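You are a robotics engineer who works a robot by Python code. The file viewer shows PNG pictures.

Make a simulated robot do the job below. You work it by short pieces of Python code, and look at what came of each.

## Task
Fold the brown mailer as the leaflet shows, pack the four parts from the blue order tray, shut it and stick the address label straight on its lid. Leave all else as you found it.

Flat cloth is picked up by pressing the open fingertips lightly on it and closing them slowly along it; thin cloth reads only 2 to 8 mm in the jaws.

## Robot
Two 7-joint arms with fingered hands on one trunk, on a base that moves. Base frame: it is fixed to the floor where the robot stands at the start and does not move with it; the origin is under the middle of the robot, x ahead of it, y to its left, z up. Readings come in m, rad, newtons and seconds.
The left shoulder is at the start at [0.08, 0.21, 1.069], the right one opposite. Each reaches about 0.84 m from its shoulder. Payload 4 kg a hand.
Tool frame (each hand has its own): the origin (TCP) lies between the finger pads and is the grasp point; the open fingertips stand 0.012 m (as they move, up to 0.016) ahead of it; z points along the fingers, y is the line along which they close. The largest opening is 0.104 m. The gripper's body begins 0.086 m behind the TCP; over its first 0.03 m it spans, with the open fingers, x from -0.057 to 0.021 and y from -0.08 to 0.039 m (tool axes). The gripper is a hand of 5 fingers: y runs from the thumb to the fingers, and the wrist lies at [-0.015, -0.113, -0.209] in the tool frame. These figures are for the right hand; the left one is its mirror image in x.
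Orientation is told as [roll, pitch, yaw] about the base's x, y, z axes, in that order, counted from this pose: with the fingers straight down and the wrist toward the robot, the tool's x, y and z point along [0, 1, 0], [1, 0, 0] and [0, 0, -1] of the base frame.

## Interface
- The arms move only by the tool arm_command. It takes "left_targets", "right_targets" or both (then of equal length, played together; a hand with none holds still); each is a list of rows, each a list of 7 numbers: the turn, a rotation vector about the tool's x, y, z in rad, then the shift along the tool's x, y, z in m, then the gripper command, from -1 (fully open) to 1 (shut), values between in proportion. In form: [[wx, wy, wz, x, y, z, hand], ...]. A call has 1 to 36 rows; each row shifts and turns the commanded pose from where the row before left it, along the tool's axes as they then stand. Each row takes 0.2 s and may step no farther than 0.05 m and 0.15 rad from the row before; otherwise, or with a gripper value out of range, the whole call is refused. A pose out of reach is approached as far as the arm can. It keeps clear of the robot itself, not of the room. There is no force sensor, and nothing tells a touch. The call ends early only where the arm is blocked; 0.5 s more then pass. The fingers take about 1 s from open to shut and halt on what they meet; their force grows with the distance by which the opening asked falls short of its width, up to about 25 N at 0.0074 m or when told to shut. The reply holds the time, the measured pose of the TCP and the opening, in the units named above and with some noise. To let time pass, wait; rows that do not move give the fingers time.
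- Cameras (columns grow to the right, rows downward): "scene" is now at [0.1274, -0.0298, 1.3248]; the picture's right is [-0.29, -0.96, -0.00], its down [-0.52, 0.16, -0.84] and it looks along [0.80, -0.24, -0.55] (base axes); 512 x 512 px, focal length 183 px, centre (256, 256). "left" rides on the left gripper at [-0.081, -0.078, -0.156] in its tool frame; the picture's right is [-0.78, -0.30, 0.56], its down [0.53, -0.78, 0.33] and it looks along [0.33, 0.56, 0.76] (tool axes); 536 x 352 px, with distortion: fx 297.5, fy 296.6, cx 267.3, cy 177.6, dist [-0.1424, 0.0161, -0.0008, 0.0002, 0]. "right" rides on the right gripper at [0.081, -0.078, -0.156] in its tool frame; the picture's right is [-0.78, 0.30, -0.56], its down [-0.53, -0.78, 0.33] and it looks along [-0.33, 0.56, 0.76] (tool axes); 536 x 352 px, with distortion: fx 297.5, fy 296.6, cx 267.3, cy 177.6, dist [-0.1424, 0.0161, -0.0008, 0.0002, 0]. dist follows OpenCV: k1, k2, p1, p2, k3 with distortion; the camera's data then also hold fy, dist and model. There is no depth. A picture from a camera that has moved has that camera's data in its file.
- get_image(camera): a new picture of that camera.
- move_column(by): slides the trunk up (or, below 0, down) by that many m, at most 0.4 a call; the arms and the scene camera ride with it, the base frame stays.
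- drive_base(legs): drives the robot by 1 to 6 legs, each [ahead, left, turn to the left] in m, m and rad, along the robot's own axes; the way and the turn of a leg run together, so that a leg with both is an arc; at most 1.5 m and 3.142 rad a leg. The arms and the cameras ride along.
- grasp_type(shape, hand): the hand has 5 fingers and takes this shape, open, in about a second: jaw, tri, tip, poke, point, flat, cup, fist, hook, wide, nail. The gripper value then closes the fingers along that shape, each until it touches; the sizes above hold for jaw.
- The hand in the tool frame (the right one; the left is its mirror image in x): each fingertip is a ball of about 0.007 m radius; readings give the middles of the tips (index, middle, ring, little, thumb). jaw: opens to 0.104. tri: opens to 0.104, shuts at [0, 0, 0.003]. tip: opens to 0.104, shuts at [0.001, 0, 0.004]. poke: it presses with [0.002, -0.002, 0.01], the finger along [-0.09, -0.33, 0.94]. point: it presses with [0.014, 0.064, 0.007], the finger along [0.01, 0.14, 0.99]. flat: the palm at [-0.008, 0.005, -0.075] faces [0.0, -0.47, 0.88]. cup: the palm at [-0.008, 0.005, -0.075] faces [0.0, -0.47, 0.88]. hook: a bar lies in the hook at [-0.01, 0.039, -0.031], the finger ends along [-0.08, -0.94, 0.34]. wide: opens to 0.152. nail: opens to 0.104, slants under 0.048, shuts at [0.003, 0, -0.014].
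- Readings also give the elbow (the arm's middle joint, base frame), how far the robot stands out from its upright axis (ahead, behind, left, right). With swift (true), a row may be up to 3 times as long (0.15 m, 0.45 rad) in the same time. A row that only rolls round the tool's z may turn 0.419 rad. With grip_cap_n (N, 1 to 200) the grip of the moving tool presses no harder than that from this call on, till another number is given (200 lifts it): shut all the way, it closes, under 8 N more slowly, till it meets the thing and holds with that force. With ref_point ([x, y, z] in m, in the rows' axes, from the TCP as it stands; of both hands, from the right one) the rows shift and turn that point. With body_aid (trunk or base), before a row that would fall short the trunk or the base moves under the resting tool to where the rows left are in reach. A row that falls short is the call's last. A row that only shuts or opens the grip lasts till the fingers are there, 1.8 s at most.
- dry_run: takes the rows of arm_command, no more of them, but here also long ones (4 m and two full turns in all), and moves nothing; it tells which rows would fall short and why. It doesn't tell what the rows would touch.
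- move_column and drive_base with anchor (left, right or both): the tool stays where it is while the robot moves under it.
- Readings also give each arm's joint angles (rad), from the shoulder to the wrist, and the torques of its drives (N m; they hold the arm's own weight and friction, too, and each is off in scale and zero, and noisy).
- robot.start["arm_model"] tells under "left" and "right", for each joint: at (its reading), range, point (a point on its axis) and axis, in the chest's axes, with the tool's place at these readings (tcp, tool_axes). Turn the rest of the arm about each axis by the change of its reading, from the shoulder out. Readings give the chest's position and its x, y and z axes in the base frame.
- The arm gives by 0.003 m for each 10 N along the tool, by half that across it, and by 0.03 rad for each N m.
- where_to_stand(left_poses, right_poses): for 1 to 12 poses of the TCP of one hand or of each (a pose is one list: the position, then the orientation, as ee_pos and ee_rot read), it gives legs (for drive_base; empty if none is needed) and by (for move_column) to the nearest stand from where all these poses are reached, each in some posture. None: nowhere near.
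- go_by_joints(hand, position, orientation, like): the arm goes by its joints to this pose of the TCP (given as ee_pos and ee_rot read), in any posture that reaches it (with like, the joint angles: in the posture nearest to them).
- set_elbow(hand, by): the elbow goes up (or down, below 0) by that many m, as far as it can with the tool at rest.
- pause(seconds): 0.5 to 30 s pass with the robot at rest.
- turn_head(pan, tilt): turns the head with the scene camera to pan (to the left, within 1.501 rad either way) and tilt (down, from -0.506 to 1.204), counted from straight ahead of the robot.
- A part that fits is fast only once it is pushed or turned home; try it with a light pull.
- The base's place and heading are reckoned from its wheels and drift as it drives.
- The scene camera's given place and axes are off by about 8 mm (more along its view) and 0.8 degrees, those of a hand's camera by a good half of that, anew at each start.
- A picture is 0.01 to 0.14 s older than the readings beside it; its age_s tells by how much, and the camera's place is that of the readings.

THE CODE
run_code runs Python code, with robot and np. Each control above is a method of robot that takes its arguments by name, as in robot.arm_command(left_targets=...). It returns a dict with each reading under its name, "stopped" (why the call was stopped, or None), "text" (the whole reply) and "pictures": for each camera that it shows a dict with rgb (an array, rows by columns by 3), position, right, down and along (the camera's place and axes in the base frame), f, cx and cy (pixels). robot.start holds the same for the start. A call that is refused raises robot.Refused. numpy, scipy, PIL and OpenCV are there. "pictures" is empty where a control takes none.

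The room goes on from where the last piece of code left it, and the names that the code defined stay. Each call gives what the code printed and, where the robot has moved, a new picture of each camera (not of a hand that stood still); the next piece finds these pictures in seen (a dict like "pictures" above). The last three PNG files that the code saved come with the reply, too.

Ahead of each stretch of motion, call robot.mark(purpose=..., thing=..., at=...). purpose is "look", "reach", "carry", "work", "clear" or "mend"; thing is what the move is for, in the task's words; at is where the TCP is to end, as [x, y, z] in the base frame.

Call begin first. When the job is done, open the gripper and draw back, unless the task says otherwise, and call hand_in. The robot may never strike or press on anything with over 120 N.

Request:
begin()

```text
The code runs in /workdir/runs/start0.
time: 0.0
left_ee_pos: [0.5123, 0.2115, 1.1392]
left_ee_rot: [0.003, 0.003, 0.0]
left_finger_gap: 0.1036
left_shape: jaw
left_fingertips: [[-0.0066, 0.0581, 0.0027], [0.0109, 0.0589, 0.0044], [0.028, 0.0602, 0.0002], [0.0435, 0.0571, -0.0191], [-0.0002, -0.0587, 0.0022]]
left_joint angles: [-0.56, 1.812, 0.71, 1.447, -1.159, -2.014, -0.696]
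left_joint torques: [0.08, 9.24, -3.87, -0.52, 0.48, 0.64, 0.03]
left_elbow: [0.3226, 0.0412, 1.1279]
right_ee_pos: [0.4684, -0.3108, 1.1298]
right_ee_rot: [0.002, 0.002, 0.001]
right_finger_gap: 0.1034
right_shape: jaw
right_fingertips: [[0.0064, 0.0577, 0.0022], [-0.0114, 0.0599, 0.0049], [-0.0283, 0.0587, 0.0008], [-0.0425, 0.058, -0.0189], [-0.0005, -0.0585, 0.0019]]
right_joint angles: [0.951, 1.705, -0.578, 1.55, 1.292, -2.014, 0.449]
right_joint torques: [0.04, 11.39, 2.87, -0.72, -0.31, 0.81, 0.08]
right_elbow: [0.241, -0.4596, 1.091]
trunk travel left (down, up): [-0.444, 0.396]
robot x, y, heading: [0.0012, 0.0011, -0.002]
stands out: [0.588, 0.27, 0.298, 0.535]
chest position: [0.003, -0.0009, 1.0689]
chest axes: [[1.0, 0.0, -0.0027], [0.0, 1.0, 0.0011], [0.0027, -0.0011, 1.0]]
head pan, tilt: [-0.293, 0.574]
at 0 s; pictures: scene, right, left
```

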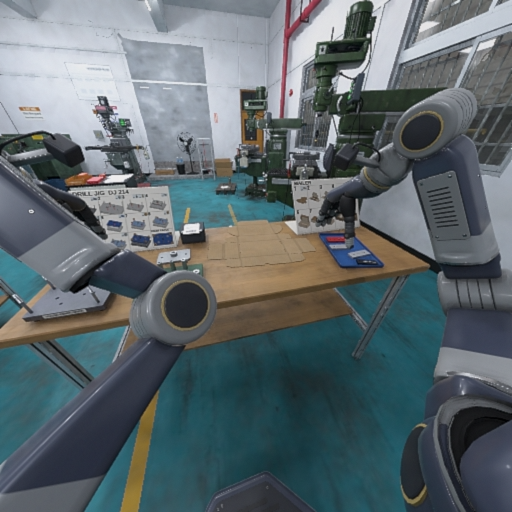

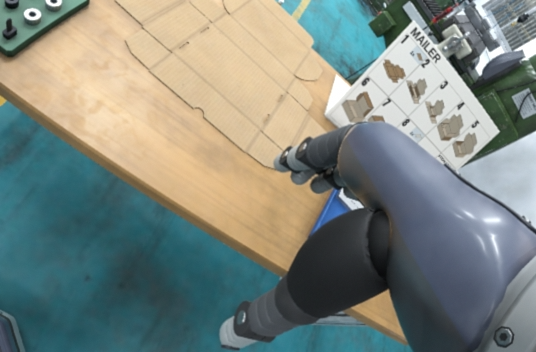

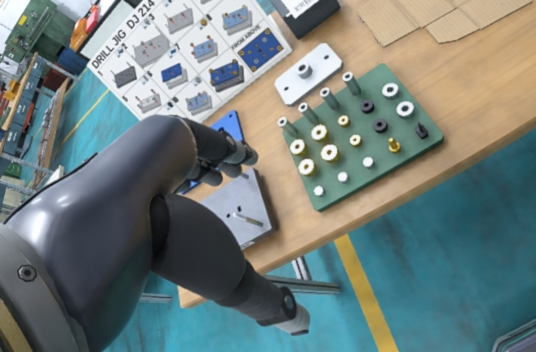

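```python
import numpy as np, cv2, json
from PIL import Image
S=robot.start
print(S.keys())
for k,v in S.items():
    if k not in('pictures','text'): print(k,v)
for c,p in S['pictures'].items():
    print(c,{k:(v if k!='rgb' else v.shape) for k,v in p.items()})
def save(img,name,box=None,s=3):
    im=Image.fromarray(img)
    if box: im=im.crop(box)
    im=im.resize((int(im.width*s),int(im.height*s)),Image.LANCZOS)
    im.save(name)
save(S['pictures']['scene']['rgb'],'a.png',(130,150,440,330),4.5)
save(S['pictures']['right']['rgb'],'b.png',(300,0,520,200),5)
```

```text
dict_keys(['stopped', 'text', 'time', 'left_ee_pos', 'left_ee_rot', 'left_finger_gap', 'left_shape', 'left_fingertips', 'left_joint angles', 'left_joint torques', 'left_elbow', 'right_ee_pos', 'right_ee_rot', 'right_finger_gap', 'right_shape', 'right_fingertips', 'right_joint angles', 'right_joint torques', 'right_elbow', 'trunk travel left (down, up)', 'robot x, y, heading', 'stands out', 'chest position', 'chest axes', 'head pan, tilt', 'pictures', 'arm_model'])
stopped None
time 0.0
left_ee_pos [0.5123, 0.2115, 1.1392]
left_ee_rot [0.003, 0.003, 0.0]
left_finger_gap 0.1036
left_shape jaw
left_fingertips [[-0.0066, 0.0581, 0.0027], [0.0109, 0.0589, 0.0044], [0.028, 0.0602, 0.0002], [0.0435, 0.0571, -0.0191], [-0.0002, -0.0587, 0.0022]]
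left_joint angles [-0.56, 1.812, 0.71, 1.447, -1.159, -2.014, -0.696]
left_joint torques [0.08, 9.24, -3.87, -0.52, 0.48, 0.64, 0.03]
left_elbow [0.3226, 0.0412, 1.1279]
right_ee_pos [0.4684, -0.3108, 1.1298]
right_ee_rot [0.002, 0.002, 0.001]
right_finger_gap 0.1034
right_shape jaw
right_fingertips [[0.0064, 0.0577, 0.0022], [-0.0114, 0.0599, 0.0049], [-0.0283, 0.0587, 0.0008], [-0.0425, 0.058, -0.0189], [-0.0005, -0.0585, 0.0019]]
right_joint angles [0.951, 1.705, -0.578, 1.55, 1.292, -2.014, 0.449]
right_joint torques [0.04, 11.39, 2.87, -0.72, -0.31, 0.81, 0.08]
right_elbow [0.241, -0.4596, 1.091]
trunk travel left (down, up) [-0.444, 0.396]
robot x, y, heading [0.0012, 0.0011, -0.002]
stands out [0.588, 0.27, 0.298, 0.535]
chest position [0.003, -0.0009, 1.0689]
chest axes [[1.0, 0.0, -0.0027], [0.0, 1.0, 0.0011], [0.0027, -0.0011, 1.0]]
head pan, tilt [-0.293, 0.574]
arm_model {'left': {'at': [-0.56112, 1.81165, 0.71052, 1.44705, -1.15907, -2.01411, -0.69674], 'range': [[-1.8675, 1.8675], [-1.15192, 2.16421], [-2.56563, 2.56563], [0.03491, 2.56563], [-2.86234, 2.86234], [-2.00713, 2.00713], [-3.00197, 3.00197]], 'point': [[0.0769, 0.2112, 0.0701], [0.0771, 0.2112, 0.0001], [0.151, 0.1647, 0.0218], [0.3197, 0.0432, 0.0577], [0.3319, 0.1108, 0.1277], [0.3914, 0.2293, 0.2828], [0.4338, 0.2292, 0.2271]], 'axis': [[-0.0027, 0.0011, 1.0], [-0.5321, -0.8467, -0.0005], [-0.8216, 0.5165, -0.2413], [-0.5368, -0.5584, 0.6325], [-0.2918, -0.5805, -0.7601], [0.5107, -0.7665, 0.3893], [-0.6053, 0.001, 0.796]], 'slides': [False, False, False, False, False, False, False], 'tcp': [0.5058, 0.214, 0.0741], 'tool_axes': [[0.0, 1.0, -0.0012], [1.0, 0.0, 0.0044], [0.0044, -0.0012, -1.0]]}, 'right': {'at': [0.95033, 1.70588, -0.5777, 1.54933, 1.29119, -2.01359, 0.44907], 'range': [[-1.8675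, 1.8675], [-1.15192, 2.16421], [-2.56563, 2.56563], [0.03491, 2.56563], [-2.86234, 2.86234], [-2.00713, 2.00713], [-3.00197, 3.00197]], 'point': [[0.0769, -0.2088, 0.0705], [0.0771, -0.2088, 0.0005], [0.1289, -0.2814, 0.0129], [0.2423, -0.4589, 0.025], [0.2682, -0.4049, 0.1027], [0.3475, -0.3247, 0.2727], [0.3899, -0.3248, 0.217]], 'axis': [[0.0027, -0.0011, -1.0], [-0.8136, -0.5814, -0.0016], [0.5757, -0.8061, 0.1371], [-0.7258, -0.4266, 0.5396], [0.3887, 0.3928, 0.8334], [0.3451, -0.9008, 0.2636], [0.6053, -0.001, -0.796]], 'slides': [False, False, False, False, False, False, False], 'tcp': [0.4619, -0.31, 0.0639], 'tool_axes': [[0.0004, 1.0, -0.0009], [1.0, -0.0004, 0.0044], [0.0044, -0.0009, -1.0]]}}
scene {'position': array([ 0.1274, -0.0298,  1.3248]), 'right': array([-2.898e-01, -9.571e-01, -2.000e-04]), 'down': array([-0.5222,  0.1583, -0.838 ]), 'along': array([ 0.8021, -0.2427, -0.5457]), 'f': 182.9, 'cx': 256.0, 'cy': 256.0, 'age_s': 0.114, 'rgb': (512, 512, 3)}
right {'position': array([ 0.3899, -0.231 ,  1.2846]), 'right': array([ 0.2989, -0.7758,  0.5556]), 'down': array([-0.7766, -0.5361, -0.3309]), 'along': array([ 0.5545, -0.3326, -0.7628]), 'f': 297.5, 'cx': 267.3, 'cy': 177.6, 'fy': 296.6, 'dist': array([-0.1424,  0.0161, -0.0008,  0.0002,  0.    ]), 'model': 'radial', 'age_s': 0.114, 'rgb': (352, 536, 3)}
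left {'position': array([0.4349, 0.1308, 1.2967]), 'right': array([-0.2975, -0.7747, -0.5581]), 'down': array([-0.7779,  0.5356, -0.3287]), 'along': array([ 0.5535,  0.3363, -0.7619]), 'f': 297.5, 'cx': 267.3, 'cy': 177.6, 'fy': 296.6, 'dist': array([-0.1424,  0.0161, -0.0008,  0.0002,  0.    ]), 'model': 'radial', 'age_s': 0.11, 'rgb': (352, 536, 3)}
at 0 s; pictures: a.png, b.png
```

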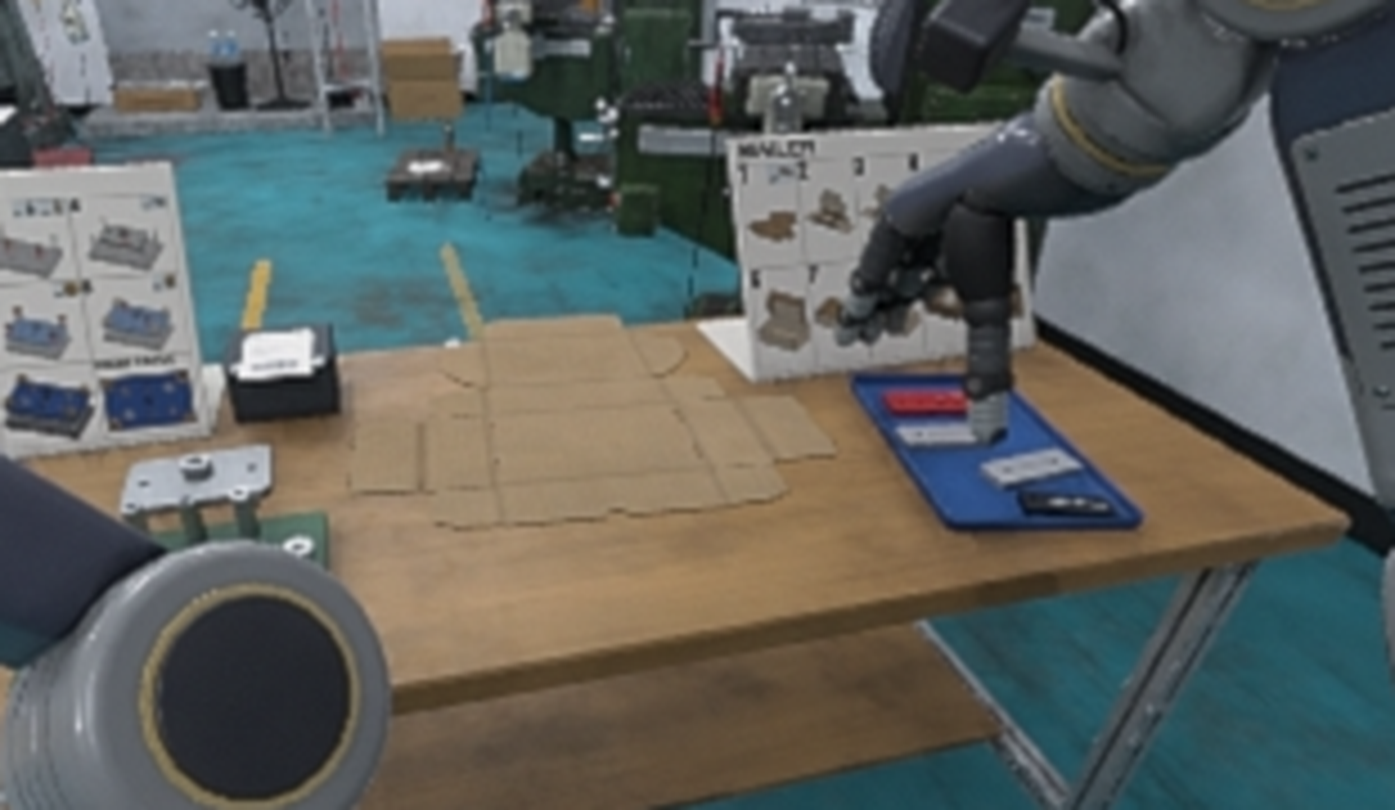

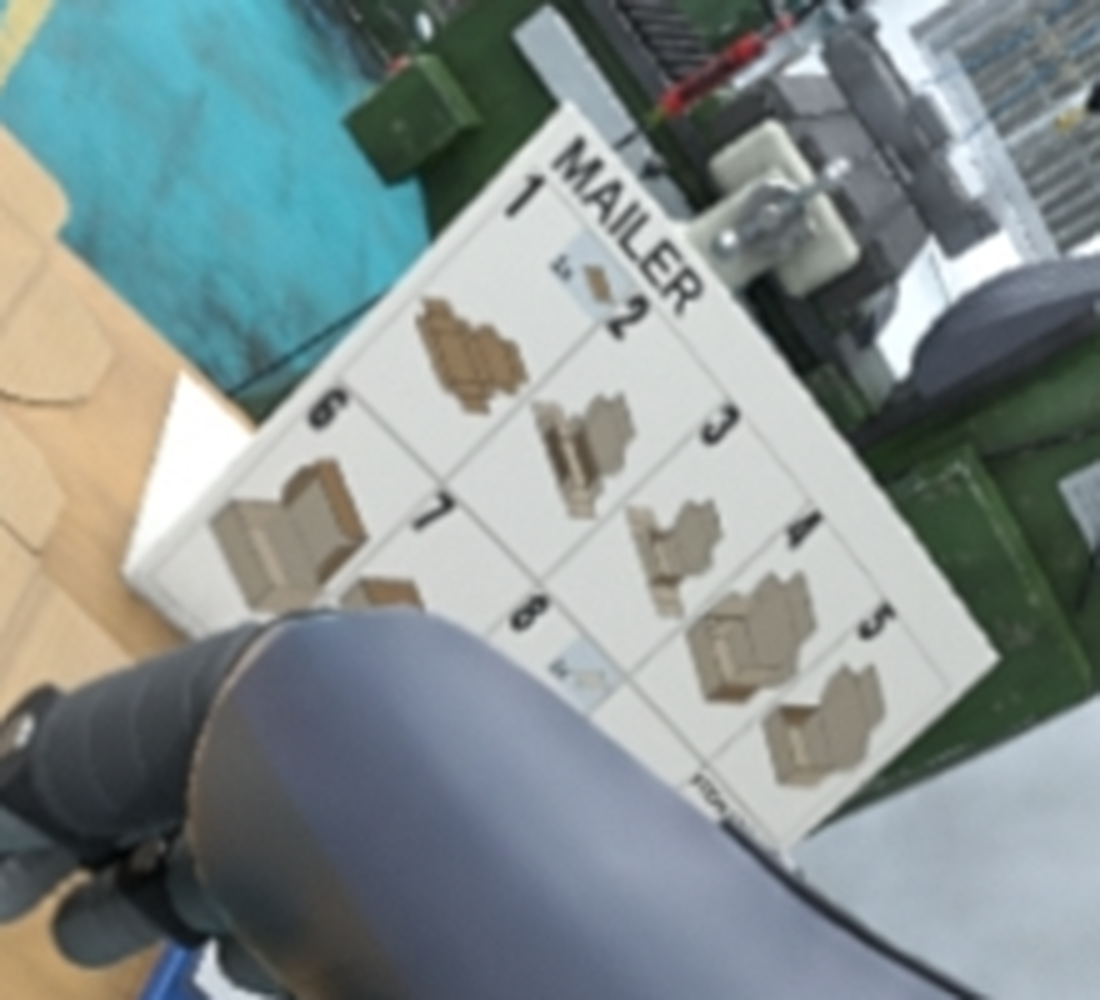

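```python
from scipy.spatial.transform import Rotation as Rot
from scipy.optimize import least_squares
R0=np.array([[0,1,0],[1,0,0],[0,0,-1.]]).T
def rpy2R(r): return Rot.from_euler('xyz',r).as_matrix()@R0
def R2rpy(R): return Rot.from_matrix(R@R0.T).as_euler('xyz')
def Kd(p):
    K=np.array([[p['f'],0,p['cx']],[0,p.get('fy',p['f']),p['cy']],[0,0,1.]])
    d=np.array(p.get('dist',np.zeros(5)),float)
    return K,d
def camR(p):
    M=np.array([p['right'],p['down'],p['along']],float).T
    u,s,vt=np.linalg.svd(M); return u@vt
def proj(p,X):
    X=np.atleast_2d(np.array(X,float)); K,d=Kd(p)
    Xc=(X-p['position'])@camR(p)
    x=Xc[:,0]/Xc[:,2]; y=Xc[:,1]/Xc[:,2]; r2=x*x+y*y
    k=1+d[0]*r2+d[1]*r2*r2+d[4]*r2**3
    xd=x*k+2*d[2]*x*y+d[3]*(r2+2*x*x); yd=y*k+d[2]*(r2+2*y*y)+2*d[3]*x*y
    uv=np.c_[K[0,0]*xd+K[0,2],K[1,1]*yd+K[1,2]]
    uv[Xc[:,2]<0.01]=np.nan
    return uv
def ray(p,uv):
    K,d=Kd(p)
    n=cv2.undistortPointsIter(np.array([[uv]],float),K,d,None,None,(3,50,1e-9))[0,0]
    v=camR(p)@np.array([n[0],n[1],1]); return v/np.linalg.norm(v)
def onz(p,uv,z):
    v=ray(p,uv); return p['position']+v*(z-p['position'][2])/v[2]
def tri(obs):
    A=np.zeros((3,3));b=np.zeros(3)
    for p,uv in obs:
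        v=ray(p,uv);M=np.eye(3)-np.outer(v,v);A+=M;b+=M@p['position']
    X=np.linalg.solve(A,b)
    return X,[np.round(proj(p,X)[0]-uv,1) for p,uv in obs]
def grab(c,n=6):
    ps=[robot.get_image(camera=c)['pictures'][c] for i in range(n)]
    p=dict(ps[-1]); p['rgb']=np.clip(np.mean([q['rgb'].astype(float) for q in ps],0)+.5,0,255).astype(np.uint8)
    for k in('position','right','down','along'): p[k]=np.mean([q[k] for q in ps],0)
    return p
def ortho(p,z,xr,yr,res=0.0005):
    xs=np.arange(xr[1],xr[0],-res); ys=np.arange(yr[1],yr[0],-res)
    Xg,Yg=np.meshgrid(xs,ys,indexing='ij')
    uv=proj(p,np.c_[Xg.ravel(),Yg.ravel(),np.full(Xg.size,z)]).reshape(*Xg.shape,2).astype(np.float32)
    return cv2.remap(p['rgb'],np.nan_to_num(uv[...,0],nan=-9),np.nan_to_num(uv[...,1],nan=-9),cv2.INTER_CUBIC)
def savegrid(img,name,box=None,s=3,step=20):
    if box is None: box=(0,0,img.shape[1],img.shape[0])
    im=np.array(Image.fromarray(img).crop(box).resize((int((box[2]-box[0])*s),int((box[3]-box[1])*s)),Image.LANCZOS))
    for u in range(-(-box[0]//step)*step,box[2],step):
        x=int((u-box[0]+.5)*s); cv2.line(im,(x,0),(x,10),(255,255,0),1); cv2.putText(im,str(u),(x+2,22),0,.4,(255,255,0),1)
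    for v in range(-(-box[1]//step)*step,box[3],step):
        y=int((v-box[1]+.5)*s); cv2.line(im,(0,y),(10,y),(255,255,0),1); cv2.putText(im,str(v),(12,y+4),0,.4,(255,255,0),1)
    Image.fromarray(im).save(name)
P0={c:grab(c) for c in('scene','left','right')}
savegrid(P0['right']['rgb'],'a.png',(0,0,360,240),4)
savegrid(P0['left']['rgb'],'b.png',(236,0,536,240),4)
savegrid(P0['scene']['rgb'],'c.png',(140,190,400,300),6)
print(robot.get_image(camera='scene')['text'])
```

```text
taken
at 0 s; pictures: a.png, b.png, c.png
```

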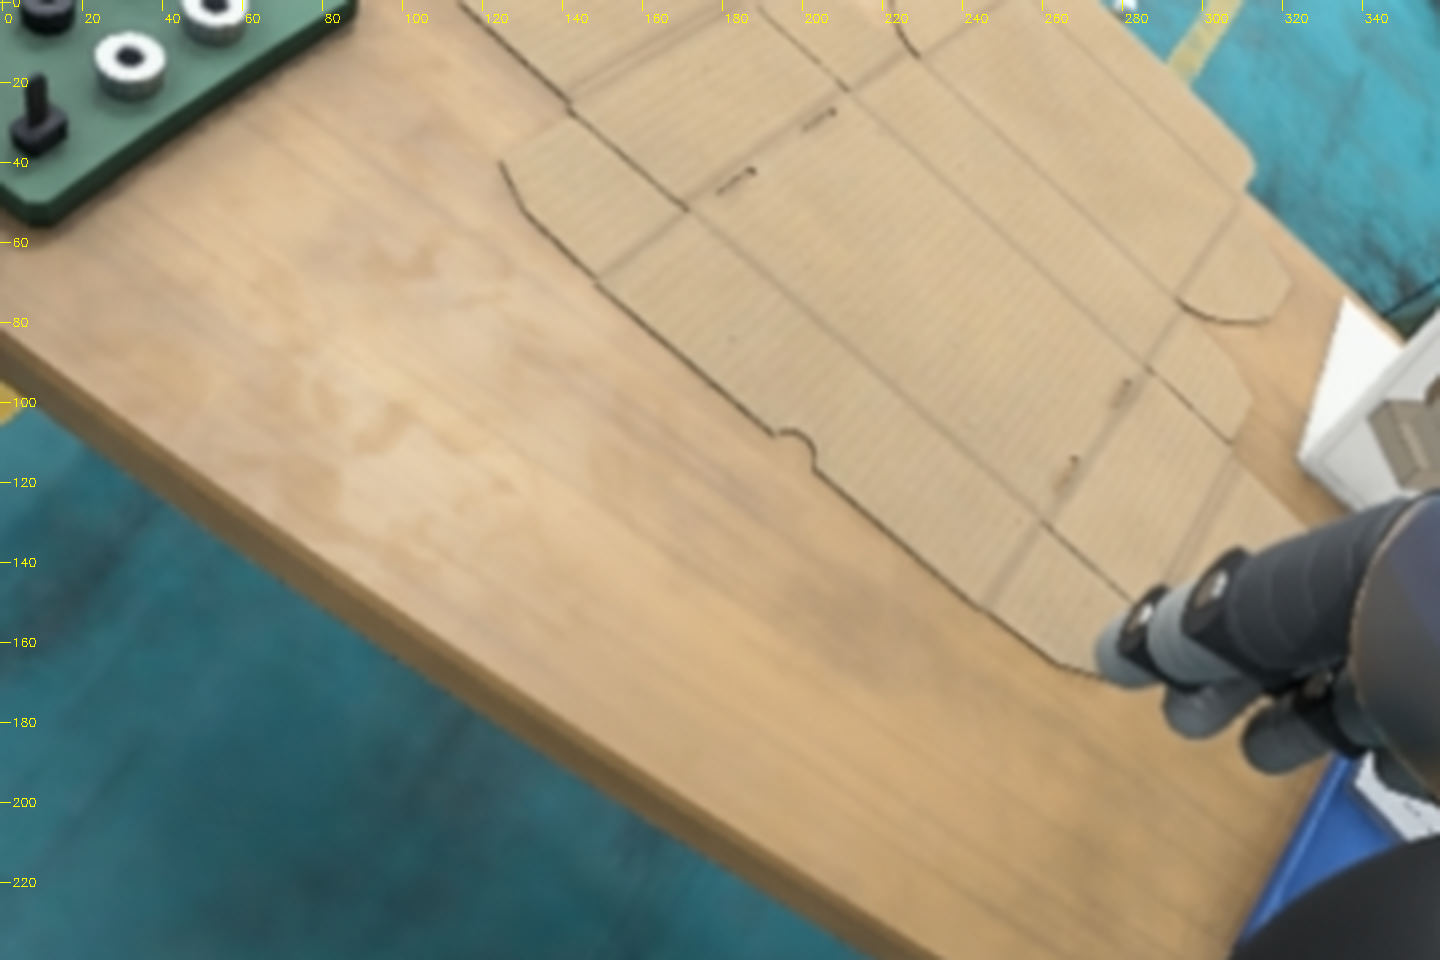

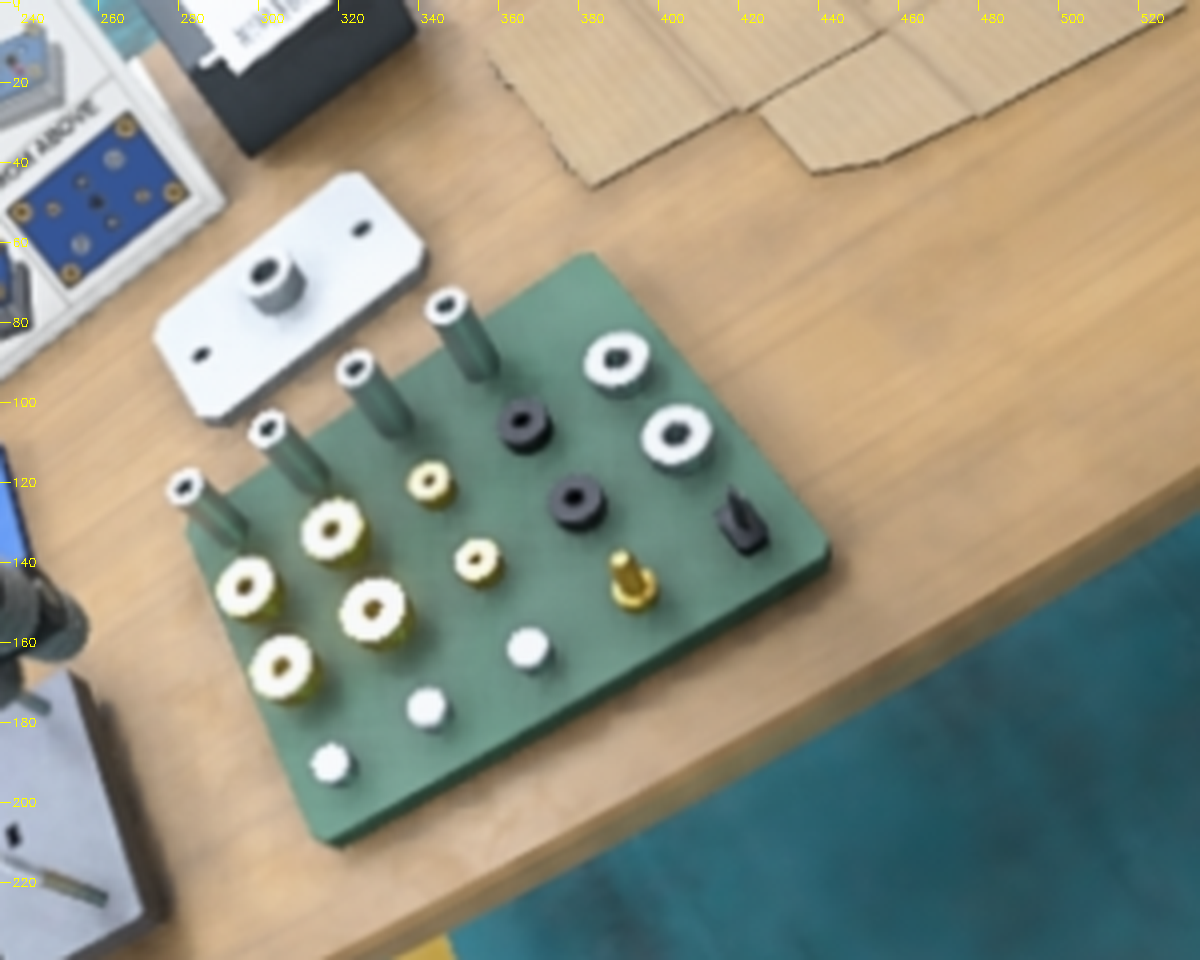

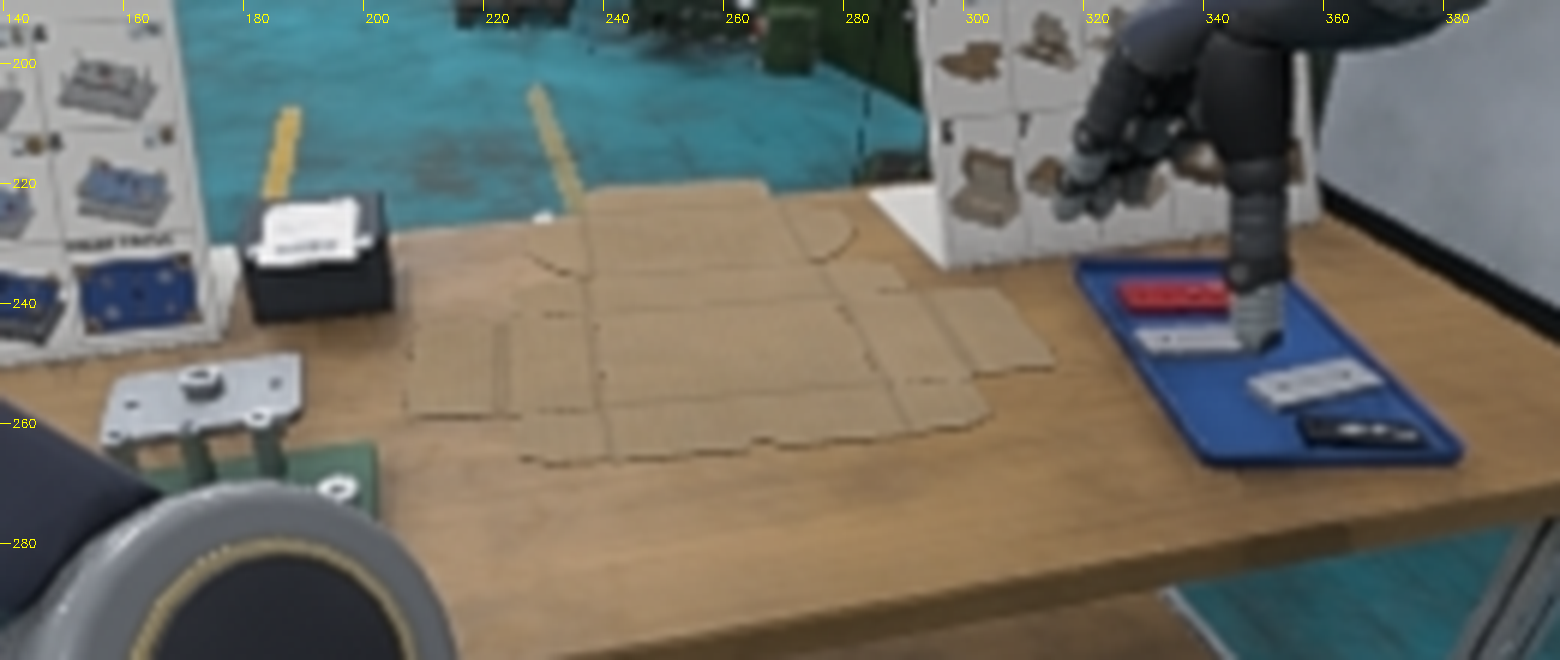

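```python
def g(px,py,box,s): return (box[0]+px/s-.5, box[1]+py/s-.5)
bR=(0,0);bL=(236,0);bS=(140,190)
for nm,r,l,s in [('ear corner',(499,162),(812,174),(520,458)),('ear chamfer',(524,210),(880,161),(550,464)),('front fold',(596,286),(982,118),(622,461)),('bush',(130,58),(676,435),(338,489)),('base FL',(688,209),(886,33),(592,410))]:
    o=[(P0['right'],g(*r,bR,4)),(P0['left'],g(*l,bL,4))]
    print(nm,tri(o)); print('   ',tri(o+[(P0['scene'],g(*s,bS,6))]))
```

```text
ear corner (array([ 0.78592224, -0.06440368,  0.84584285]), [array([ 1.6, -1.9]), array([1.3, 2.3])])
    (array([ 0.78155929, -0.07406217,  0.8520355 ]), [array([5.4, 0.2]), array([ 7., -2.]), array([-4.1,  1.1])])
ear chamfer (array([ 0.77065424, -0.08805539,  0.84619305]), [array([ 1.6, -1.9]), array([1.2, 2.2])])
    (array([ 0.7671431 , -0.09611533,  0.85195604]), [array([ 5. , -0.2]), array([ 6.2, -1.7]), array([-3.5,  1.2])])
front fold (array([ 0.76094696, -0.13334383,  0.84335381]), [array([ 1.5, -1.8]), array([1.2, 2.2])])
    (array([ 0.75664352, -0.14291668,  0.85041302]), [array([5.8, 0.4]), array([ 7.4, -2.5]), array([-4.3,  1.5])])
bush (array([0.69646081, 0.05789333, 0.87354211]), [array([ 2.1, -2.3]), array([1.5, 2.7])])
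    (array([0.68492814, 0.0432714 , 0.90426228]), [array([ 4. , -8.6]), array([10.5, -8.6]), array([-4.1,  5.2])])
base FL (array([ 0.83249276, -0.13991159,  0.84322049]), [array([ 1. , -1.2]), array([0.8, 1.4])])
    (array([ 0.82930902, -0.14499174,  0.84895096]), [array([ 3.3, -0.6]), array([ 3.8, -1.6]), array([-2.2,  1.2])])
at 0 s; pictures: none, as the robot has not moved
```

```python
def orthosave(p,z,xr,yr,name,res=0.0005,step=0.05):
    im=ortho(p,z,xr,yr,res).copy()
    for x in np.arange(np.ceil(xr[0]/step)*step,xr[1],step):
        r=int(round((xr[1]-x)/res)); cv2.line(im,(0,r),(12,r),(255,255,0),1); cv2.putText(im,'%.2f'%x,(14,r+4),0,.4,(255,255,0),1)
        for y in np.arange(np.ceil(yr[0]/step)*step,yr[1],step):
            c=int(round((yr[1]-y)/res)); cv2.drawMarker(im,(c,r),(0,255,255),0,6,1)
    for y in np.arange(np.ceil(yr[0]/step)*step,yr[1],step):
        c=int(round((yr[1]-y)/res)); cv2.line(im,(c,0),(c,12),(255,255,0),1); cv2.putText(im,'%.2f'%y,(c-15,24),0,.4,(255,255,0),1)
    Image.fromarray(im).save(name)
orthosave(P0['right'],0.845,(0.55,1.2),(-0.6,0.1),'a.png')
orthosave(P0['scene'],0.845,(0.45,1.25),(-0.95,0.35),'b.png',res=0.001,step=0.1)
orthosave(P0['left'],0.845,(0.55,1.2),(-0.25,0.45),'c.png')
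```

```text
at 0 s; pictures: a.png, b.png, c.png
```

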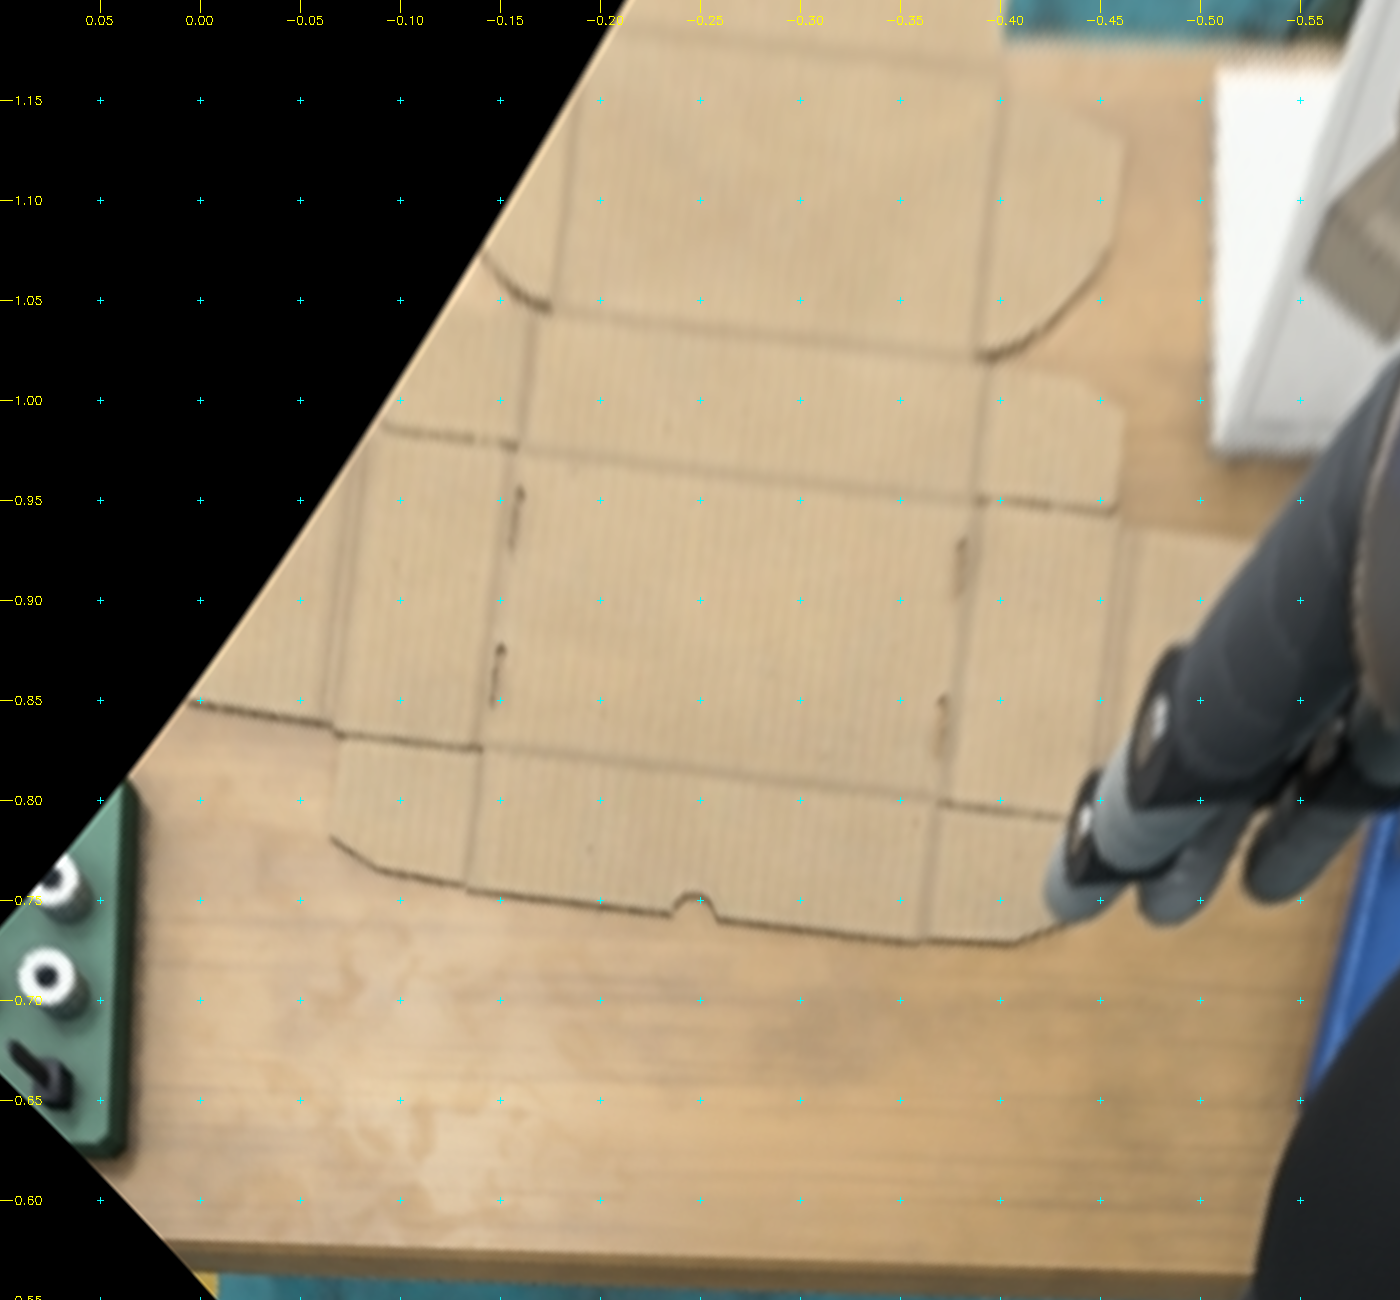

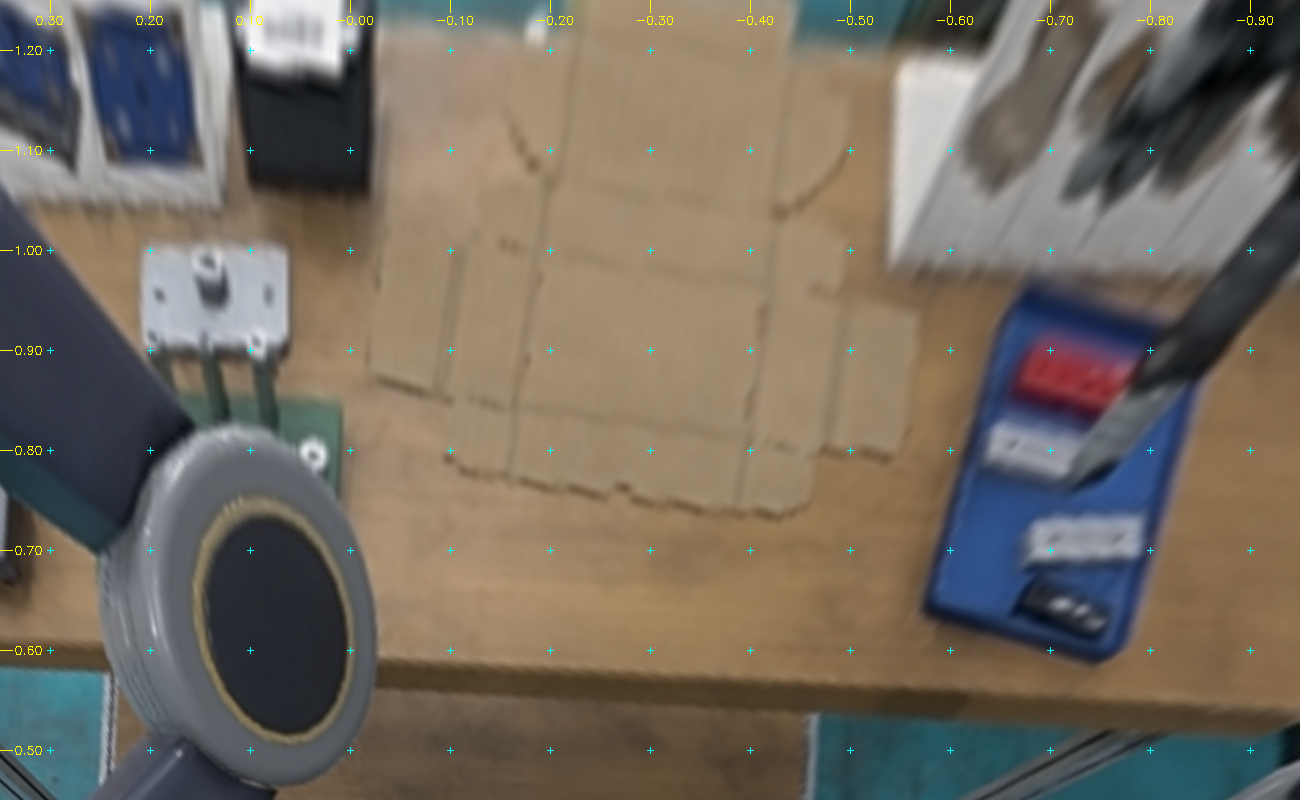

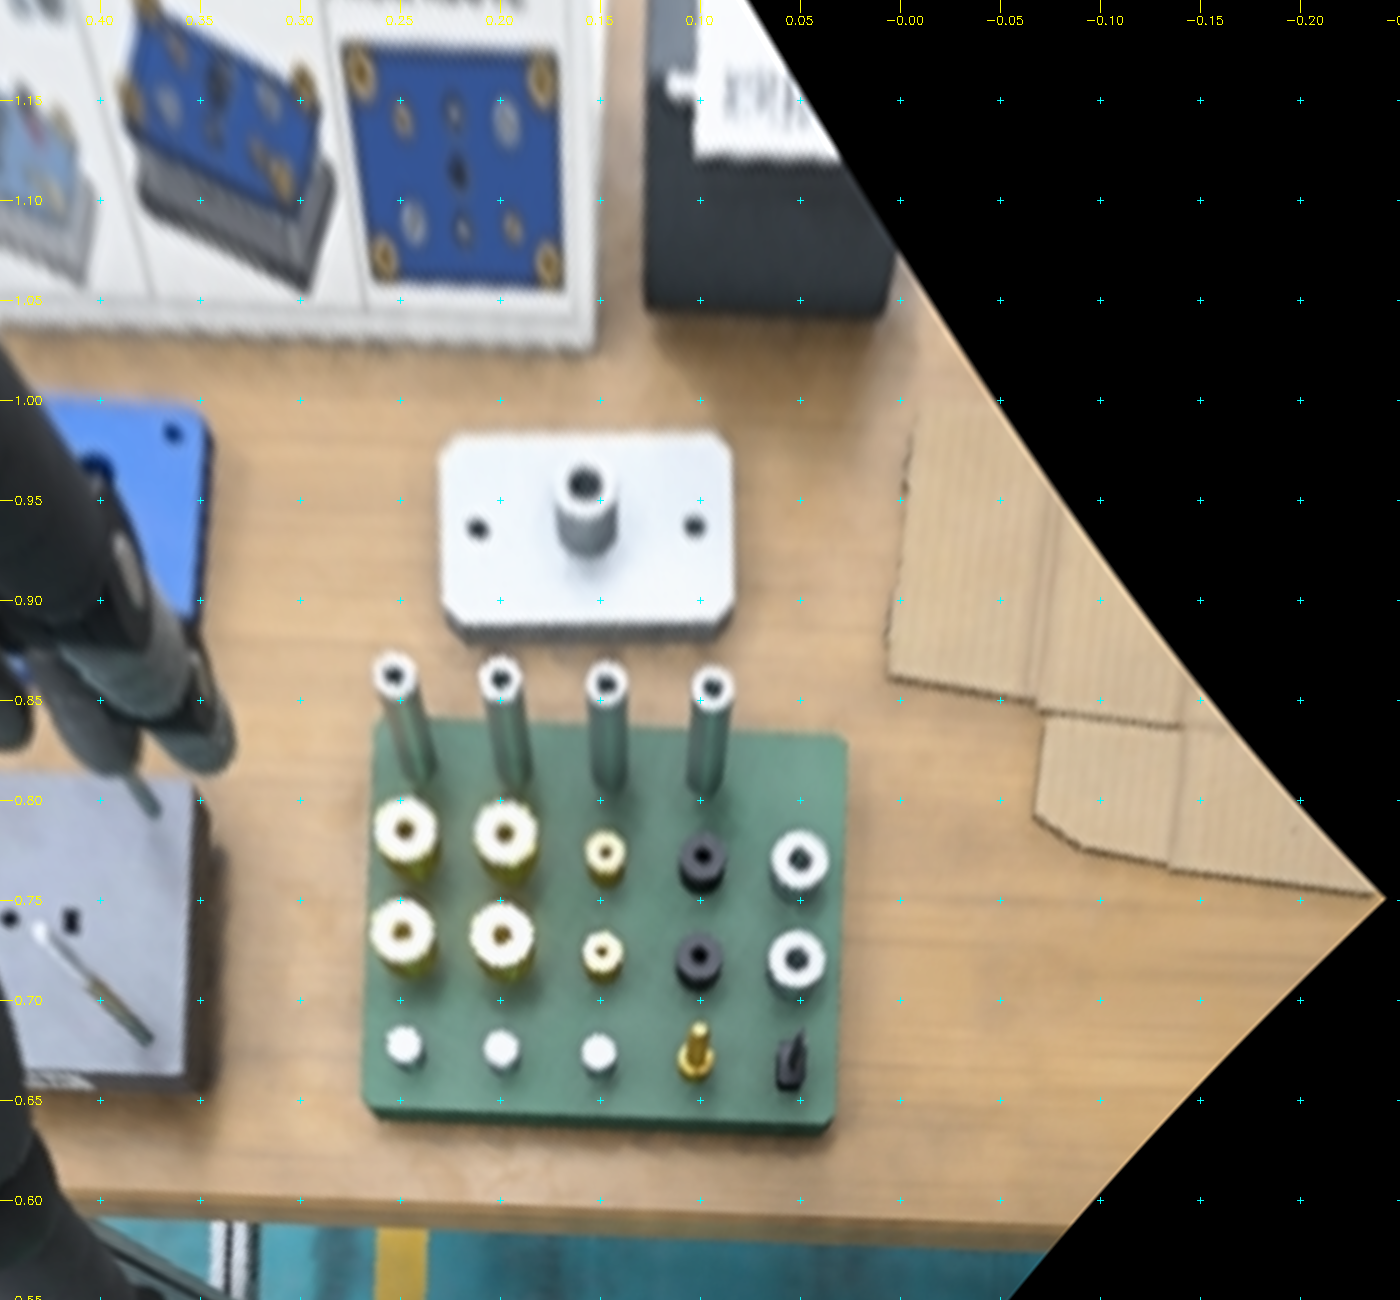

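```python
def look_at(p,target,f=1200,size=(1200,900),up=np.array([0,0,1.])):
    a=np.array(target,float)-p['position'];a/=np.linalg.norm(a)
    r=np.cross(a,up);r/=np.linalg.norm(r);d=np.cross(a,r)
    U,V=np.meshgrid(np.arange(size[0])-size[0]/2,np.arange(size[1])-size[1]/2)
    X=p['position']+a+U.reshape(-1,1)/f*r+V.reshape(-1,1)/f*d
    uv=proj(p,X).reshape(size[1],size[0],2).astype(np.float32)
    im=cv2.remap(p['rgb'],np.nan_to_num(uv[...,0],nan=-9),np.nan_to_num(uv[...,1],nan=-9),cv2.INTER_LANCZOS4)
    return dict(rgb=im,position=p['position'],right=r,down=d,along=a,f=f,cx=size[0]/2,cy=size[1]/2)
q=look_at(P0['right'],[1.02,-0.7,0.96],f=2200,size=(1300,900)); Image.fromarray(q['rgb']).save('a.png')
savegrid(P0['scene']['rgb'],'b.png',(0,230,512,512),3)
```

```text
at 0 s; pictures: a.png, b.png
```

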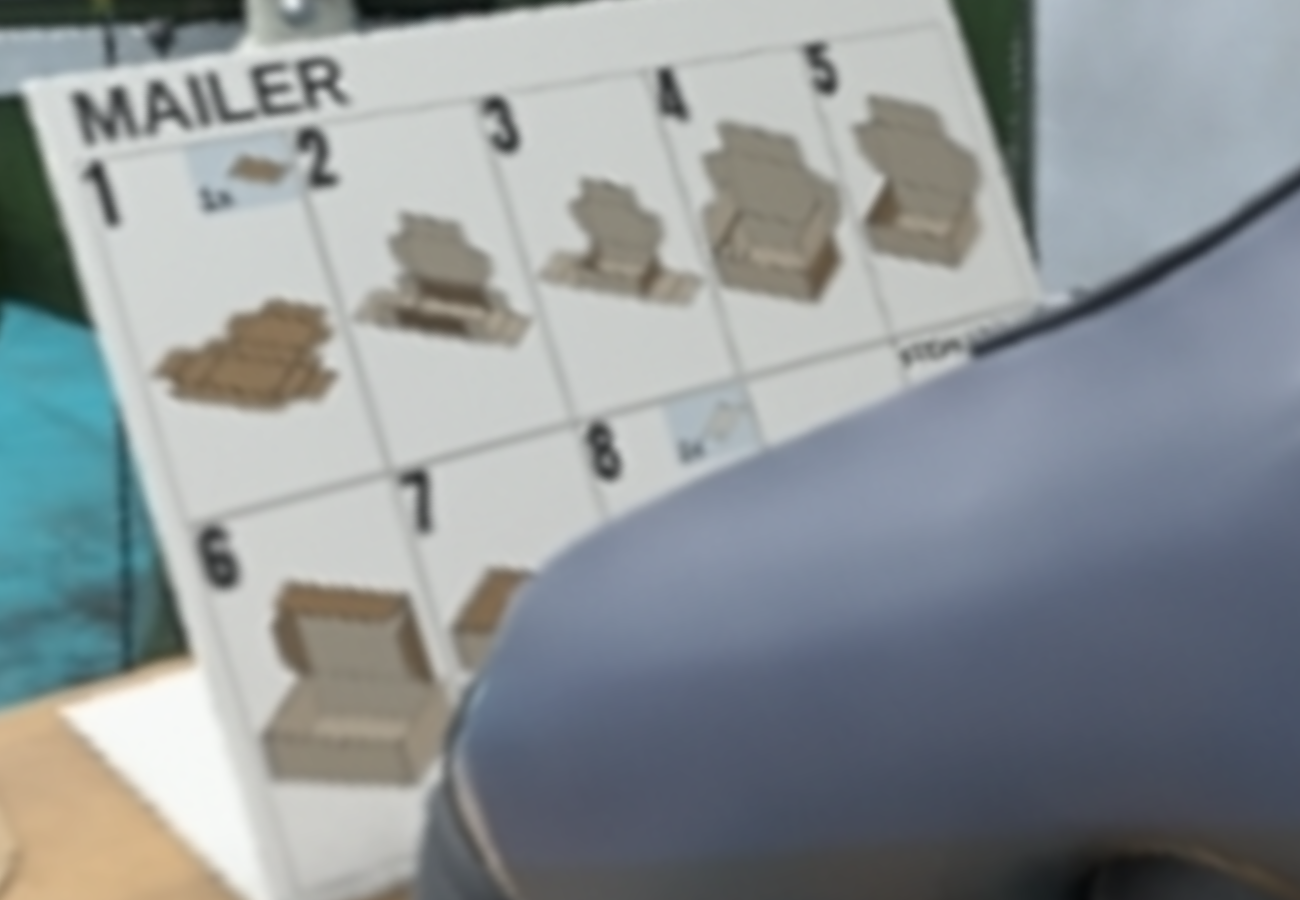

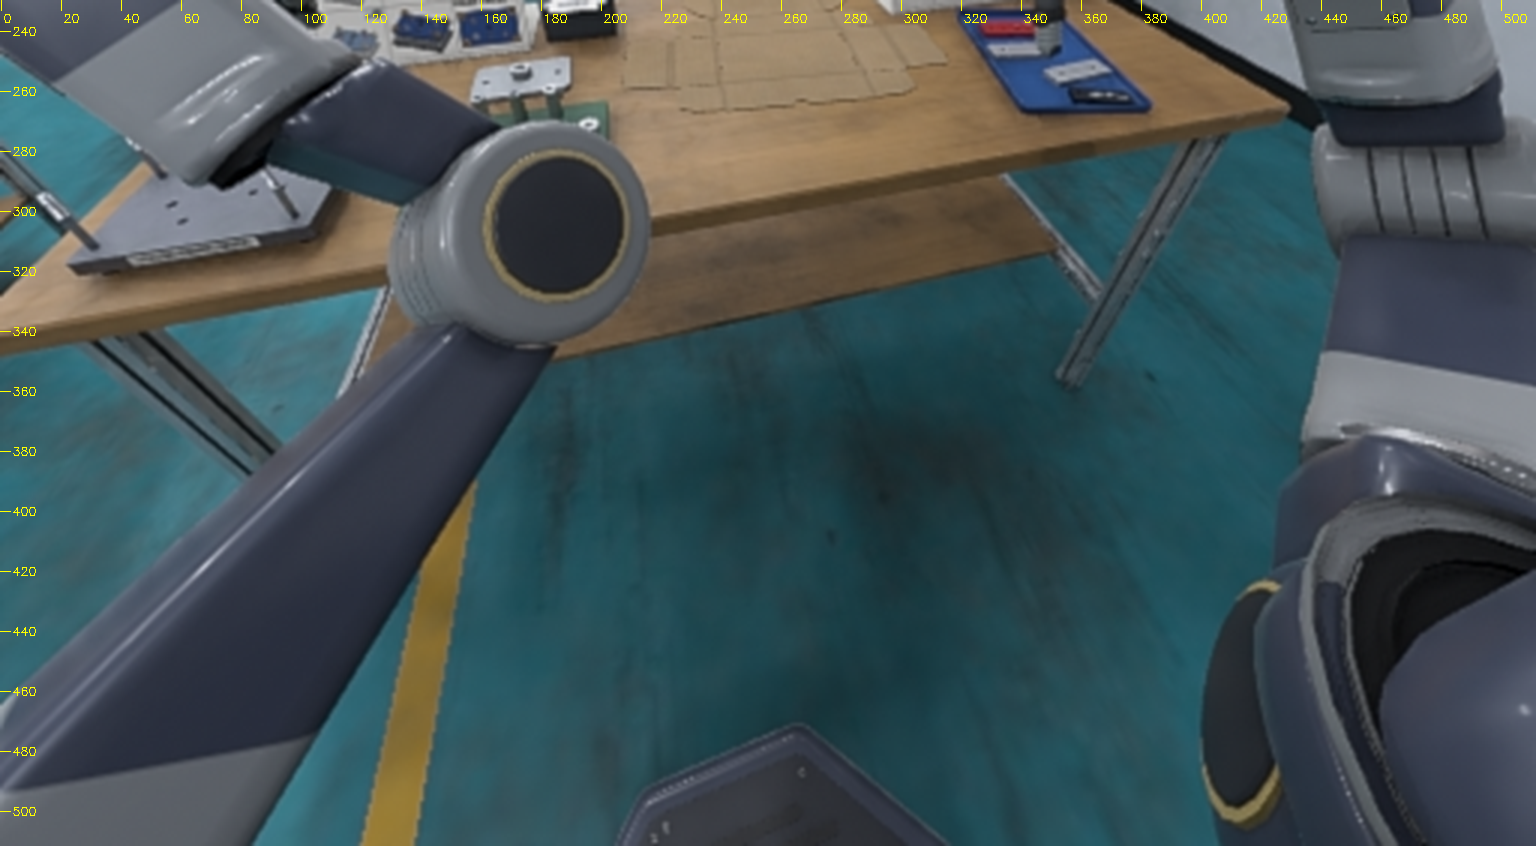

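```python
AM=S['arm_model']
def rotm(a,t):
    a=np.asarray(a,float);a=a/np.linalg.norm(a);K=np.array([[0,-a[2],a[1]],[a[2],0,-a[0]],[-a[1],a[0],0]])
    return np.eye(3)+np.sin(t)*K+(1-np.cos(t))*K@K
def orth(M):
    u,s,vt=np.linalg.svd(M);return u@vt
def fk(h,q,full=False):
    m=AM[h];R=np.eye(3);t=np.zeros(3);pts=[];ax=[]
    for i in range(7):
        p=np.array(m['point'][i]);a=np.array(m['axis'][i])
        pts.append(R@p+t);ax.append(R@a)
        Ri=rotm(a,q[i]-m['at'][i]);t=t+R@(p-Ri@p);R=R@Ri
    P=R@np.array(m['tcp'])+t;Rt=R@orth(np.array(m['tool_axes']).T)
    return (P,Rt,np.array(pts),np.array(ax)) if full else (P,Rt)
for h in('left','right'):
    P,R,pts,ax=fk(h,AM[h]['at'],True)
    print(h,np.round(np.linalg.norm(np.diff(pts,axis=0),axis=1),3),np.round((pts-P)@R,3)[4:],np.round(ax@R,2)[4:])
    P,R,pts,ax=fk(h,np.zeros(7),True);print(np.round(pts,3),np.round(ax,2),P)
for z in(0.15,0.25,0.35): print('base tip',onz(P0['scene'],(266,471),z),'shelf',onz(P0['scene'],(350,314),z),onz(P0['scene'],(185,349),z))
print('leg',onz(P0['scene'],(356,358),0))
print('leaflet top',tri([(P0['right'],(413,20)),(P0['scene'],(291.5,180))]))
```

```text
left [0.07  0.09  0.211 0.098 0.204 0.07 ] [[-0.103 -0.174 -0.054]
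 [ 0.015 -0.113 -0.209]
 [ 0.015 -0.071 -0.153]] [[-0.58 -0.3   0.76]
 [-0.77  0.51 -0.39]
 [ 0.   -0.6  -0.8 ]]
[[ 0.077  0.211  0.07 ]
 [ 0.077  0.211  0.   ]
 [ 0.077  0.211 -0.09 ]
 [ 0.058  0.211 -0.3  ]
 [ 0.078  0.211 -0.396]
 [ 0.079  0.211 -0.6  ]
 [ 0.079  0.21  -0.67 ]] [[-0.  0.  1.]
 [ 0. -1.  0.]
 [-0.  0.  1.]
 [-0. -1.  0.]
 [-0.  0.  1.]
 [-0. -1.  0.]
 [-0.  0.  1.]] [ 0.04395827  0.19524864 -0.83541564]
right [0.07  0.09  0.211 0.098 0.204 0.07 ] [[-0.095 -0.193 -0.04 ]
 [-0.015 -0.113 -0.209]
 [-0.015 -0.071 -0.153]] [[ 0.39  0.39 -0.83]
 [-0.9   0.35 -0.26]
 [-0.    0.6   0.8 ]]
[[ 0.077 -0.209  0.07 ]
 [ 0.077 -0.209  0.   ]
 [ 0.077 -0.209 -0.09 ]
 [ 0.058 -0.209 -0.3  ]
 [ 0.078 -0.209 -0.396]
 [ 0.079 -0.209 -0.6  ]
 [ 0.079 -0.21  -0.67 ]] [[ 0. -0. -1.]
 [-0. -1.  0.]
 [ 0. -0. -1.]
 [ 0. -1.  0.]
 [ 0. -0. -1.]
 [ 0. -1.  0.]
 [ 0. -0. -1.]] [ 0.04395754 -0.19483072 -0.83515713]
base tip [ 0.259688   -0.11342789  0.15      ] shelf [ 0.83319219 -1.02058179  0.15      ] [0.91209835 0.22325666 0.15      ]
base tip [ 0.24842753 -0.10630941  0.25      ] shelf [ 0.77311455 -0.93624558  0.25      ] [0.84530414 0.20171626 0.25      ]
base tip [ 0.23716706 -0.09919093  0.35      ] shelf [ 0.7130369  -0.85190937  0.35      ] [0.77850993 0.18017585 0.35      ]
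leg [ 0.58822602 -0.91601651  0.        ]
leaflet top (array([ 0.86700966, -0.40980296,  1.17221486]), [array([ 0.4, -0.5]), array([0. , 0.2])])
at 0 s; pictures: none, as the robot has not moved
```

```python
robot.mark(purpose="reach",thing="brown mailer",at=[0.84,-0.05,1.139])
# arc leg: way and turn run together
th=-0.108; tgt=np.array([0.335,-0.204])
# body-frame velocity that integrates to tgt over a turn of th
A=np.array([[np.sin(th)/th,-(1-np.cos(th))/th],[(1-np.cos(th))/th,np.sin(th)/th]])
leg=np.linalg.solve(A,tgt);print(leg)
r=robot.drive_base(legs=[[float(leg[0]),float(leg[1]),th]])
print(r['text'])
P1={c:grab(c) for c in('scene','left','right')}
```

```text
[ 0.34569032 -0.18571167]
time: 2.7
left_ee_pos: [0.8628, -0.0502, 1.1412]
left_ee_rot: [0.001, -0.002, -0.115]
left_finger_gap: 0.1036
left_shape: jaw
left_fingertips: [[-0.0066, 0.0581, 0.0027], [0.0109, 0.0589, 0.0044], [0.028, 0.0602, 0.0002], [0.0435, 0.0571, -0.0191], [-0.0002, -0.0587, 0.0022]]
left_joint angles: [-0.559, 1.813, 0.709, 1.447, -1.161, -2.016, -0.698]
left_joint torques: [-0.26, 8.77, -3.63, -0.99, 0.57, 0.7, 0.04]
left_elbow: [0.6617, -0.1998, 1.1245]
right_ee_pos: [0.7595, -0.5659, 1.1305]
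right_ee_rot: [-0.001, 0.0, -0.116]
right_finger_gap: 0.1034
right_shape: jaw
right_fingertips: [[0.0064, 0.0577, 0.0022], [-0.0114, 0.0599, 0.0049], [-0.0283, 0.0587, 0.0008], [-0.0425, 0.058, -0.0189], [-0.0005, -0.0585, 0.0019]]
right_joint angles: [0.949, 1.707, -0.576, 1.55, 1.293, -2.016, 0.452]
right_joint torques: [0.07, 10.28, 2.46, -1.27, -0.46, 0.85, 0.06]
right_elbow: [0.5256, -0.6871, 1.0924]
trunk travel left (down, up): [-0.444, 0.396]
robot x, y, heading: [0.3332, -0.204, -0.112]
stands out: [0.586, 0.27, 0.299, 0.534]
chest position: [0.3352, -0.2045, 1.068]
chest axes: [[0.9935, -0.1139, -0.0012], [0.1139, 0.9935, 0.0003], [0.0012, -0.0005, 1.0]]
head pan, tilt: [-0.293, 0.574]
at 3 s; pictures: scene, right, left
```

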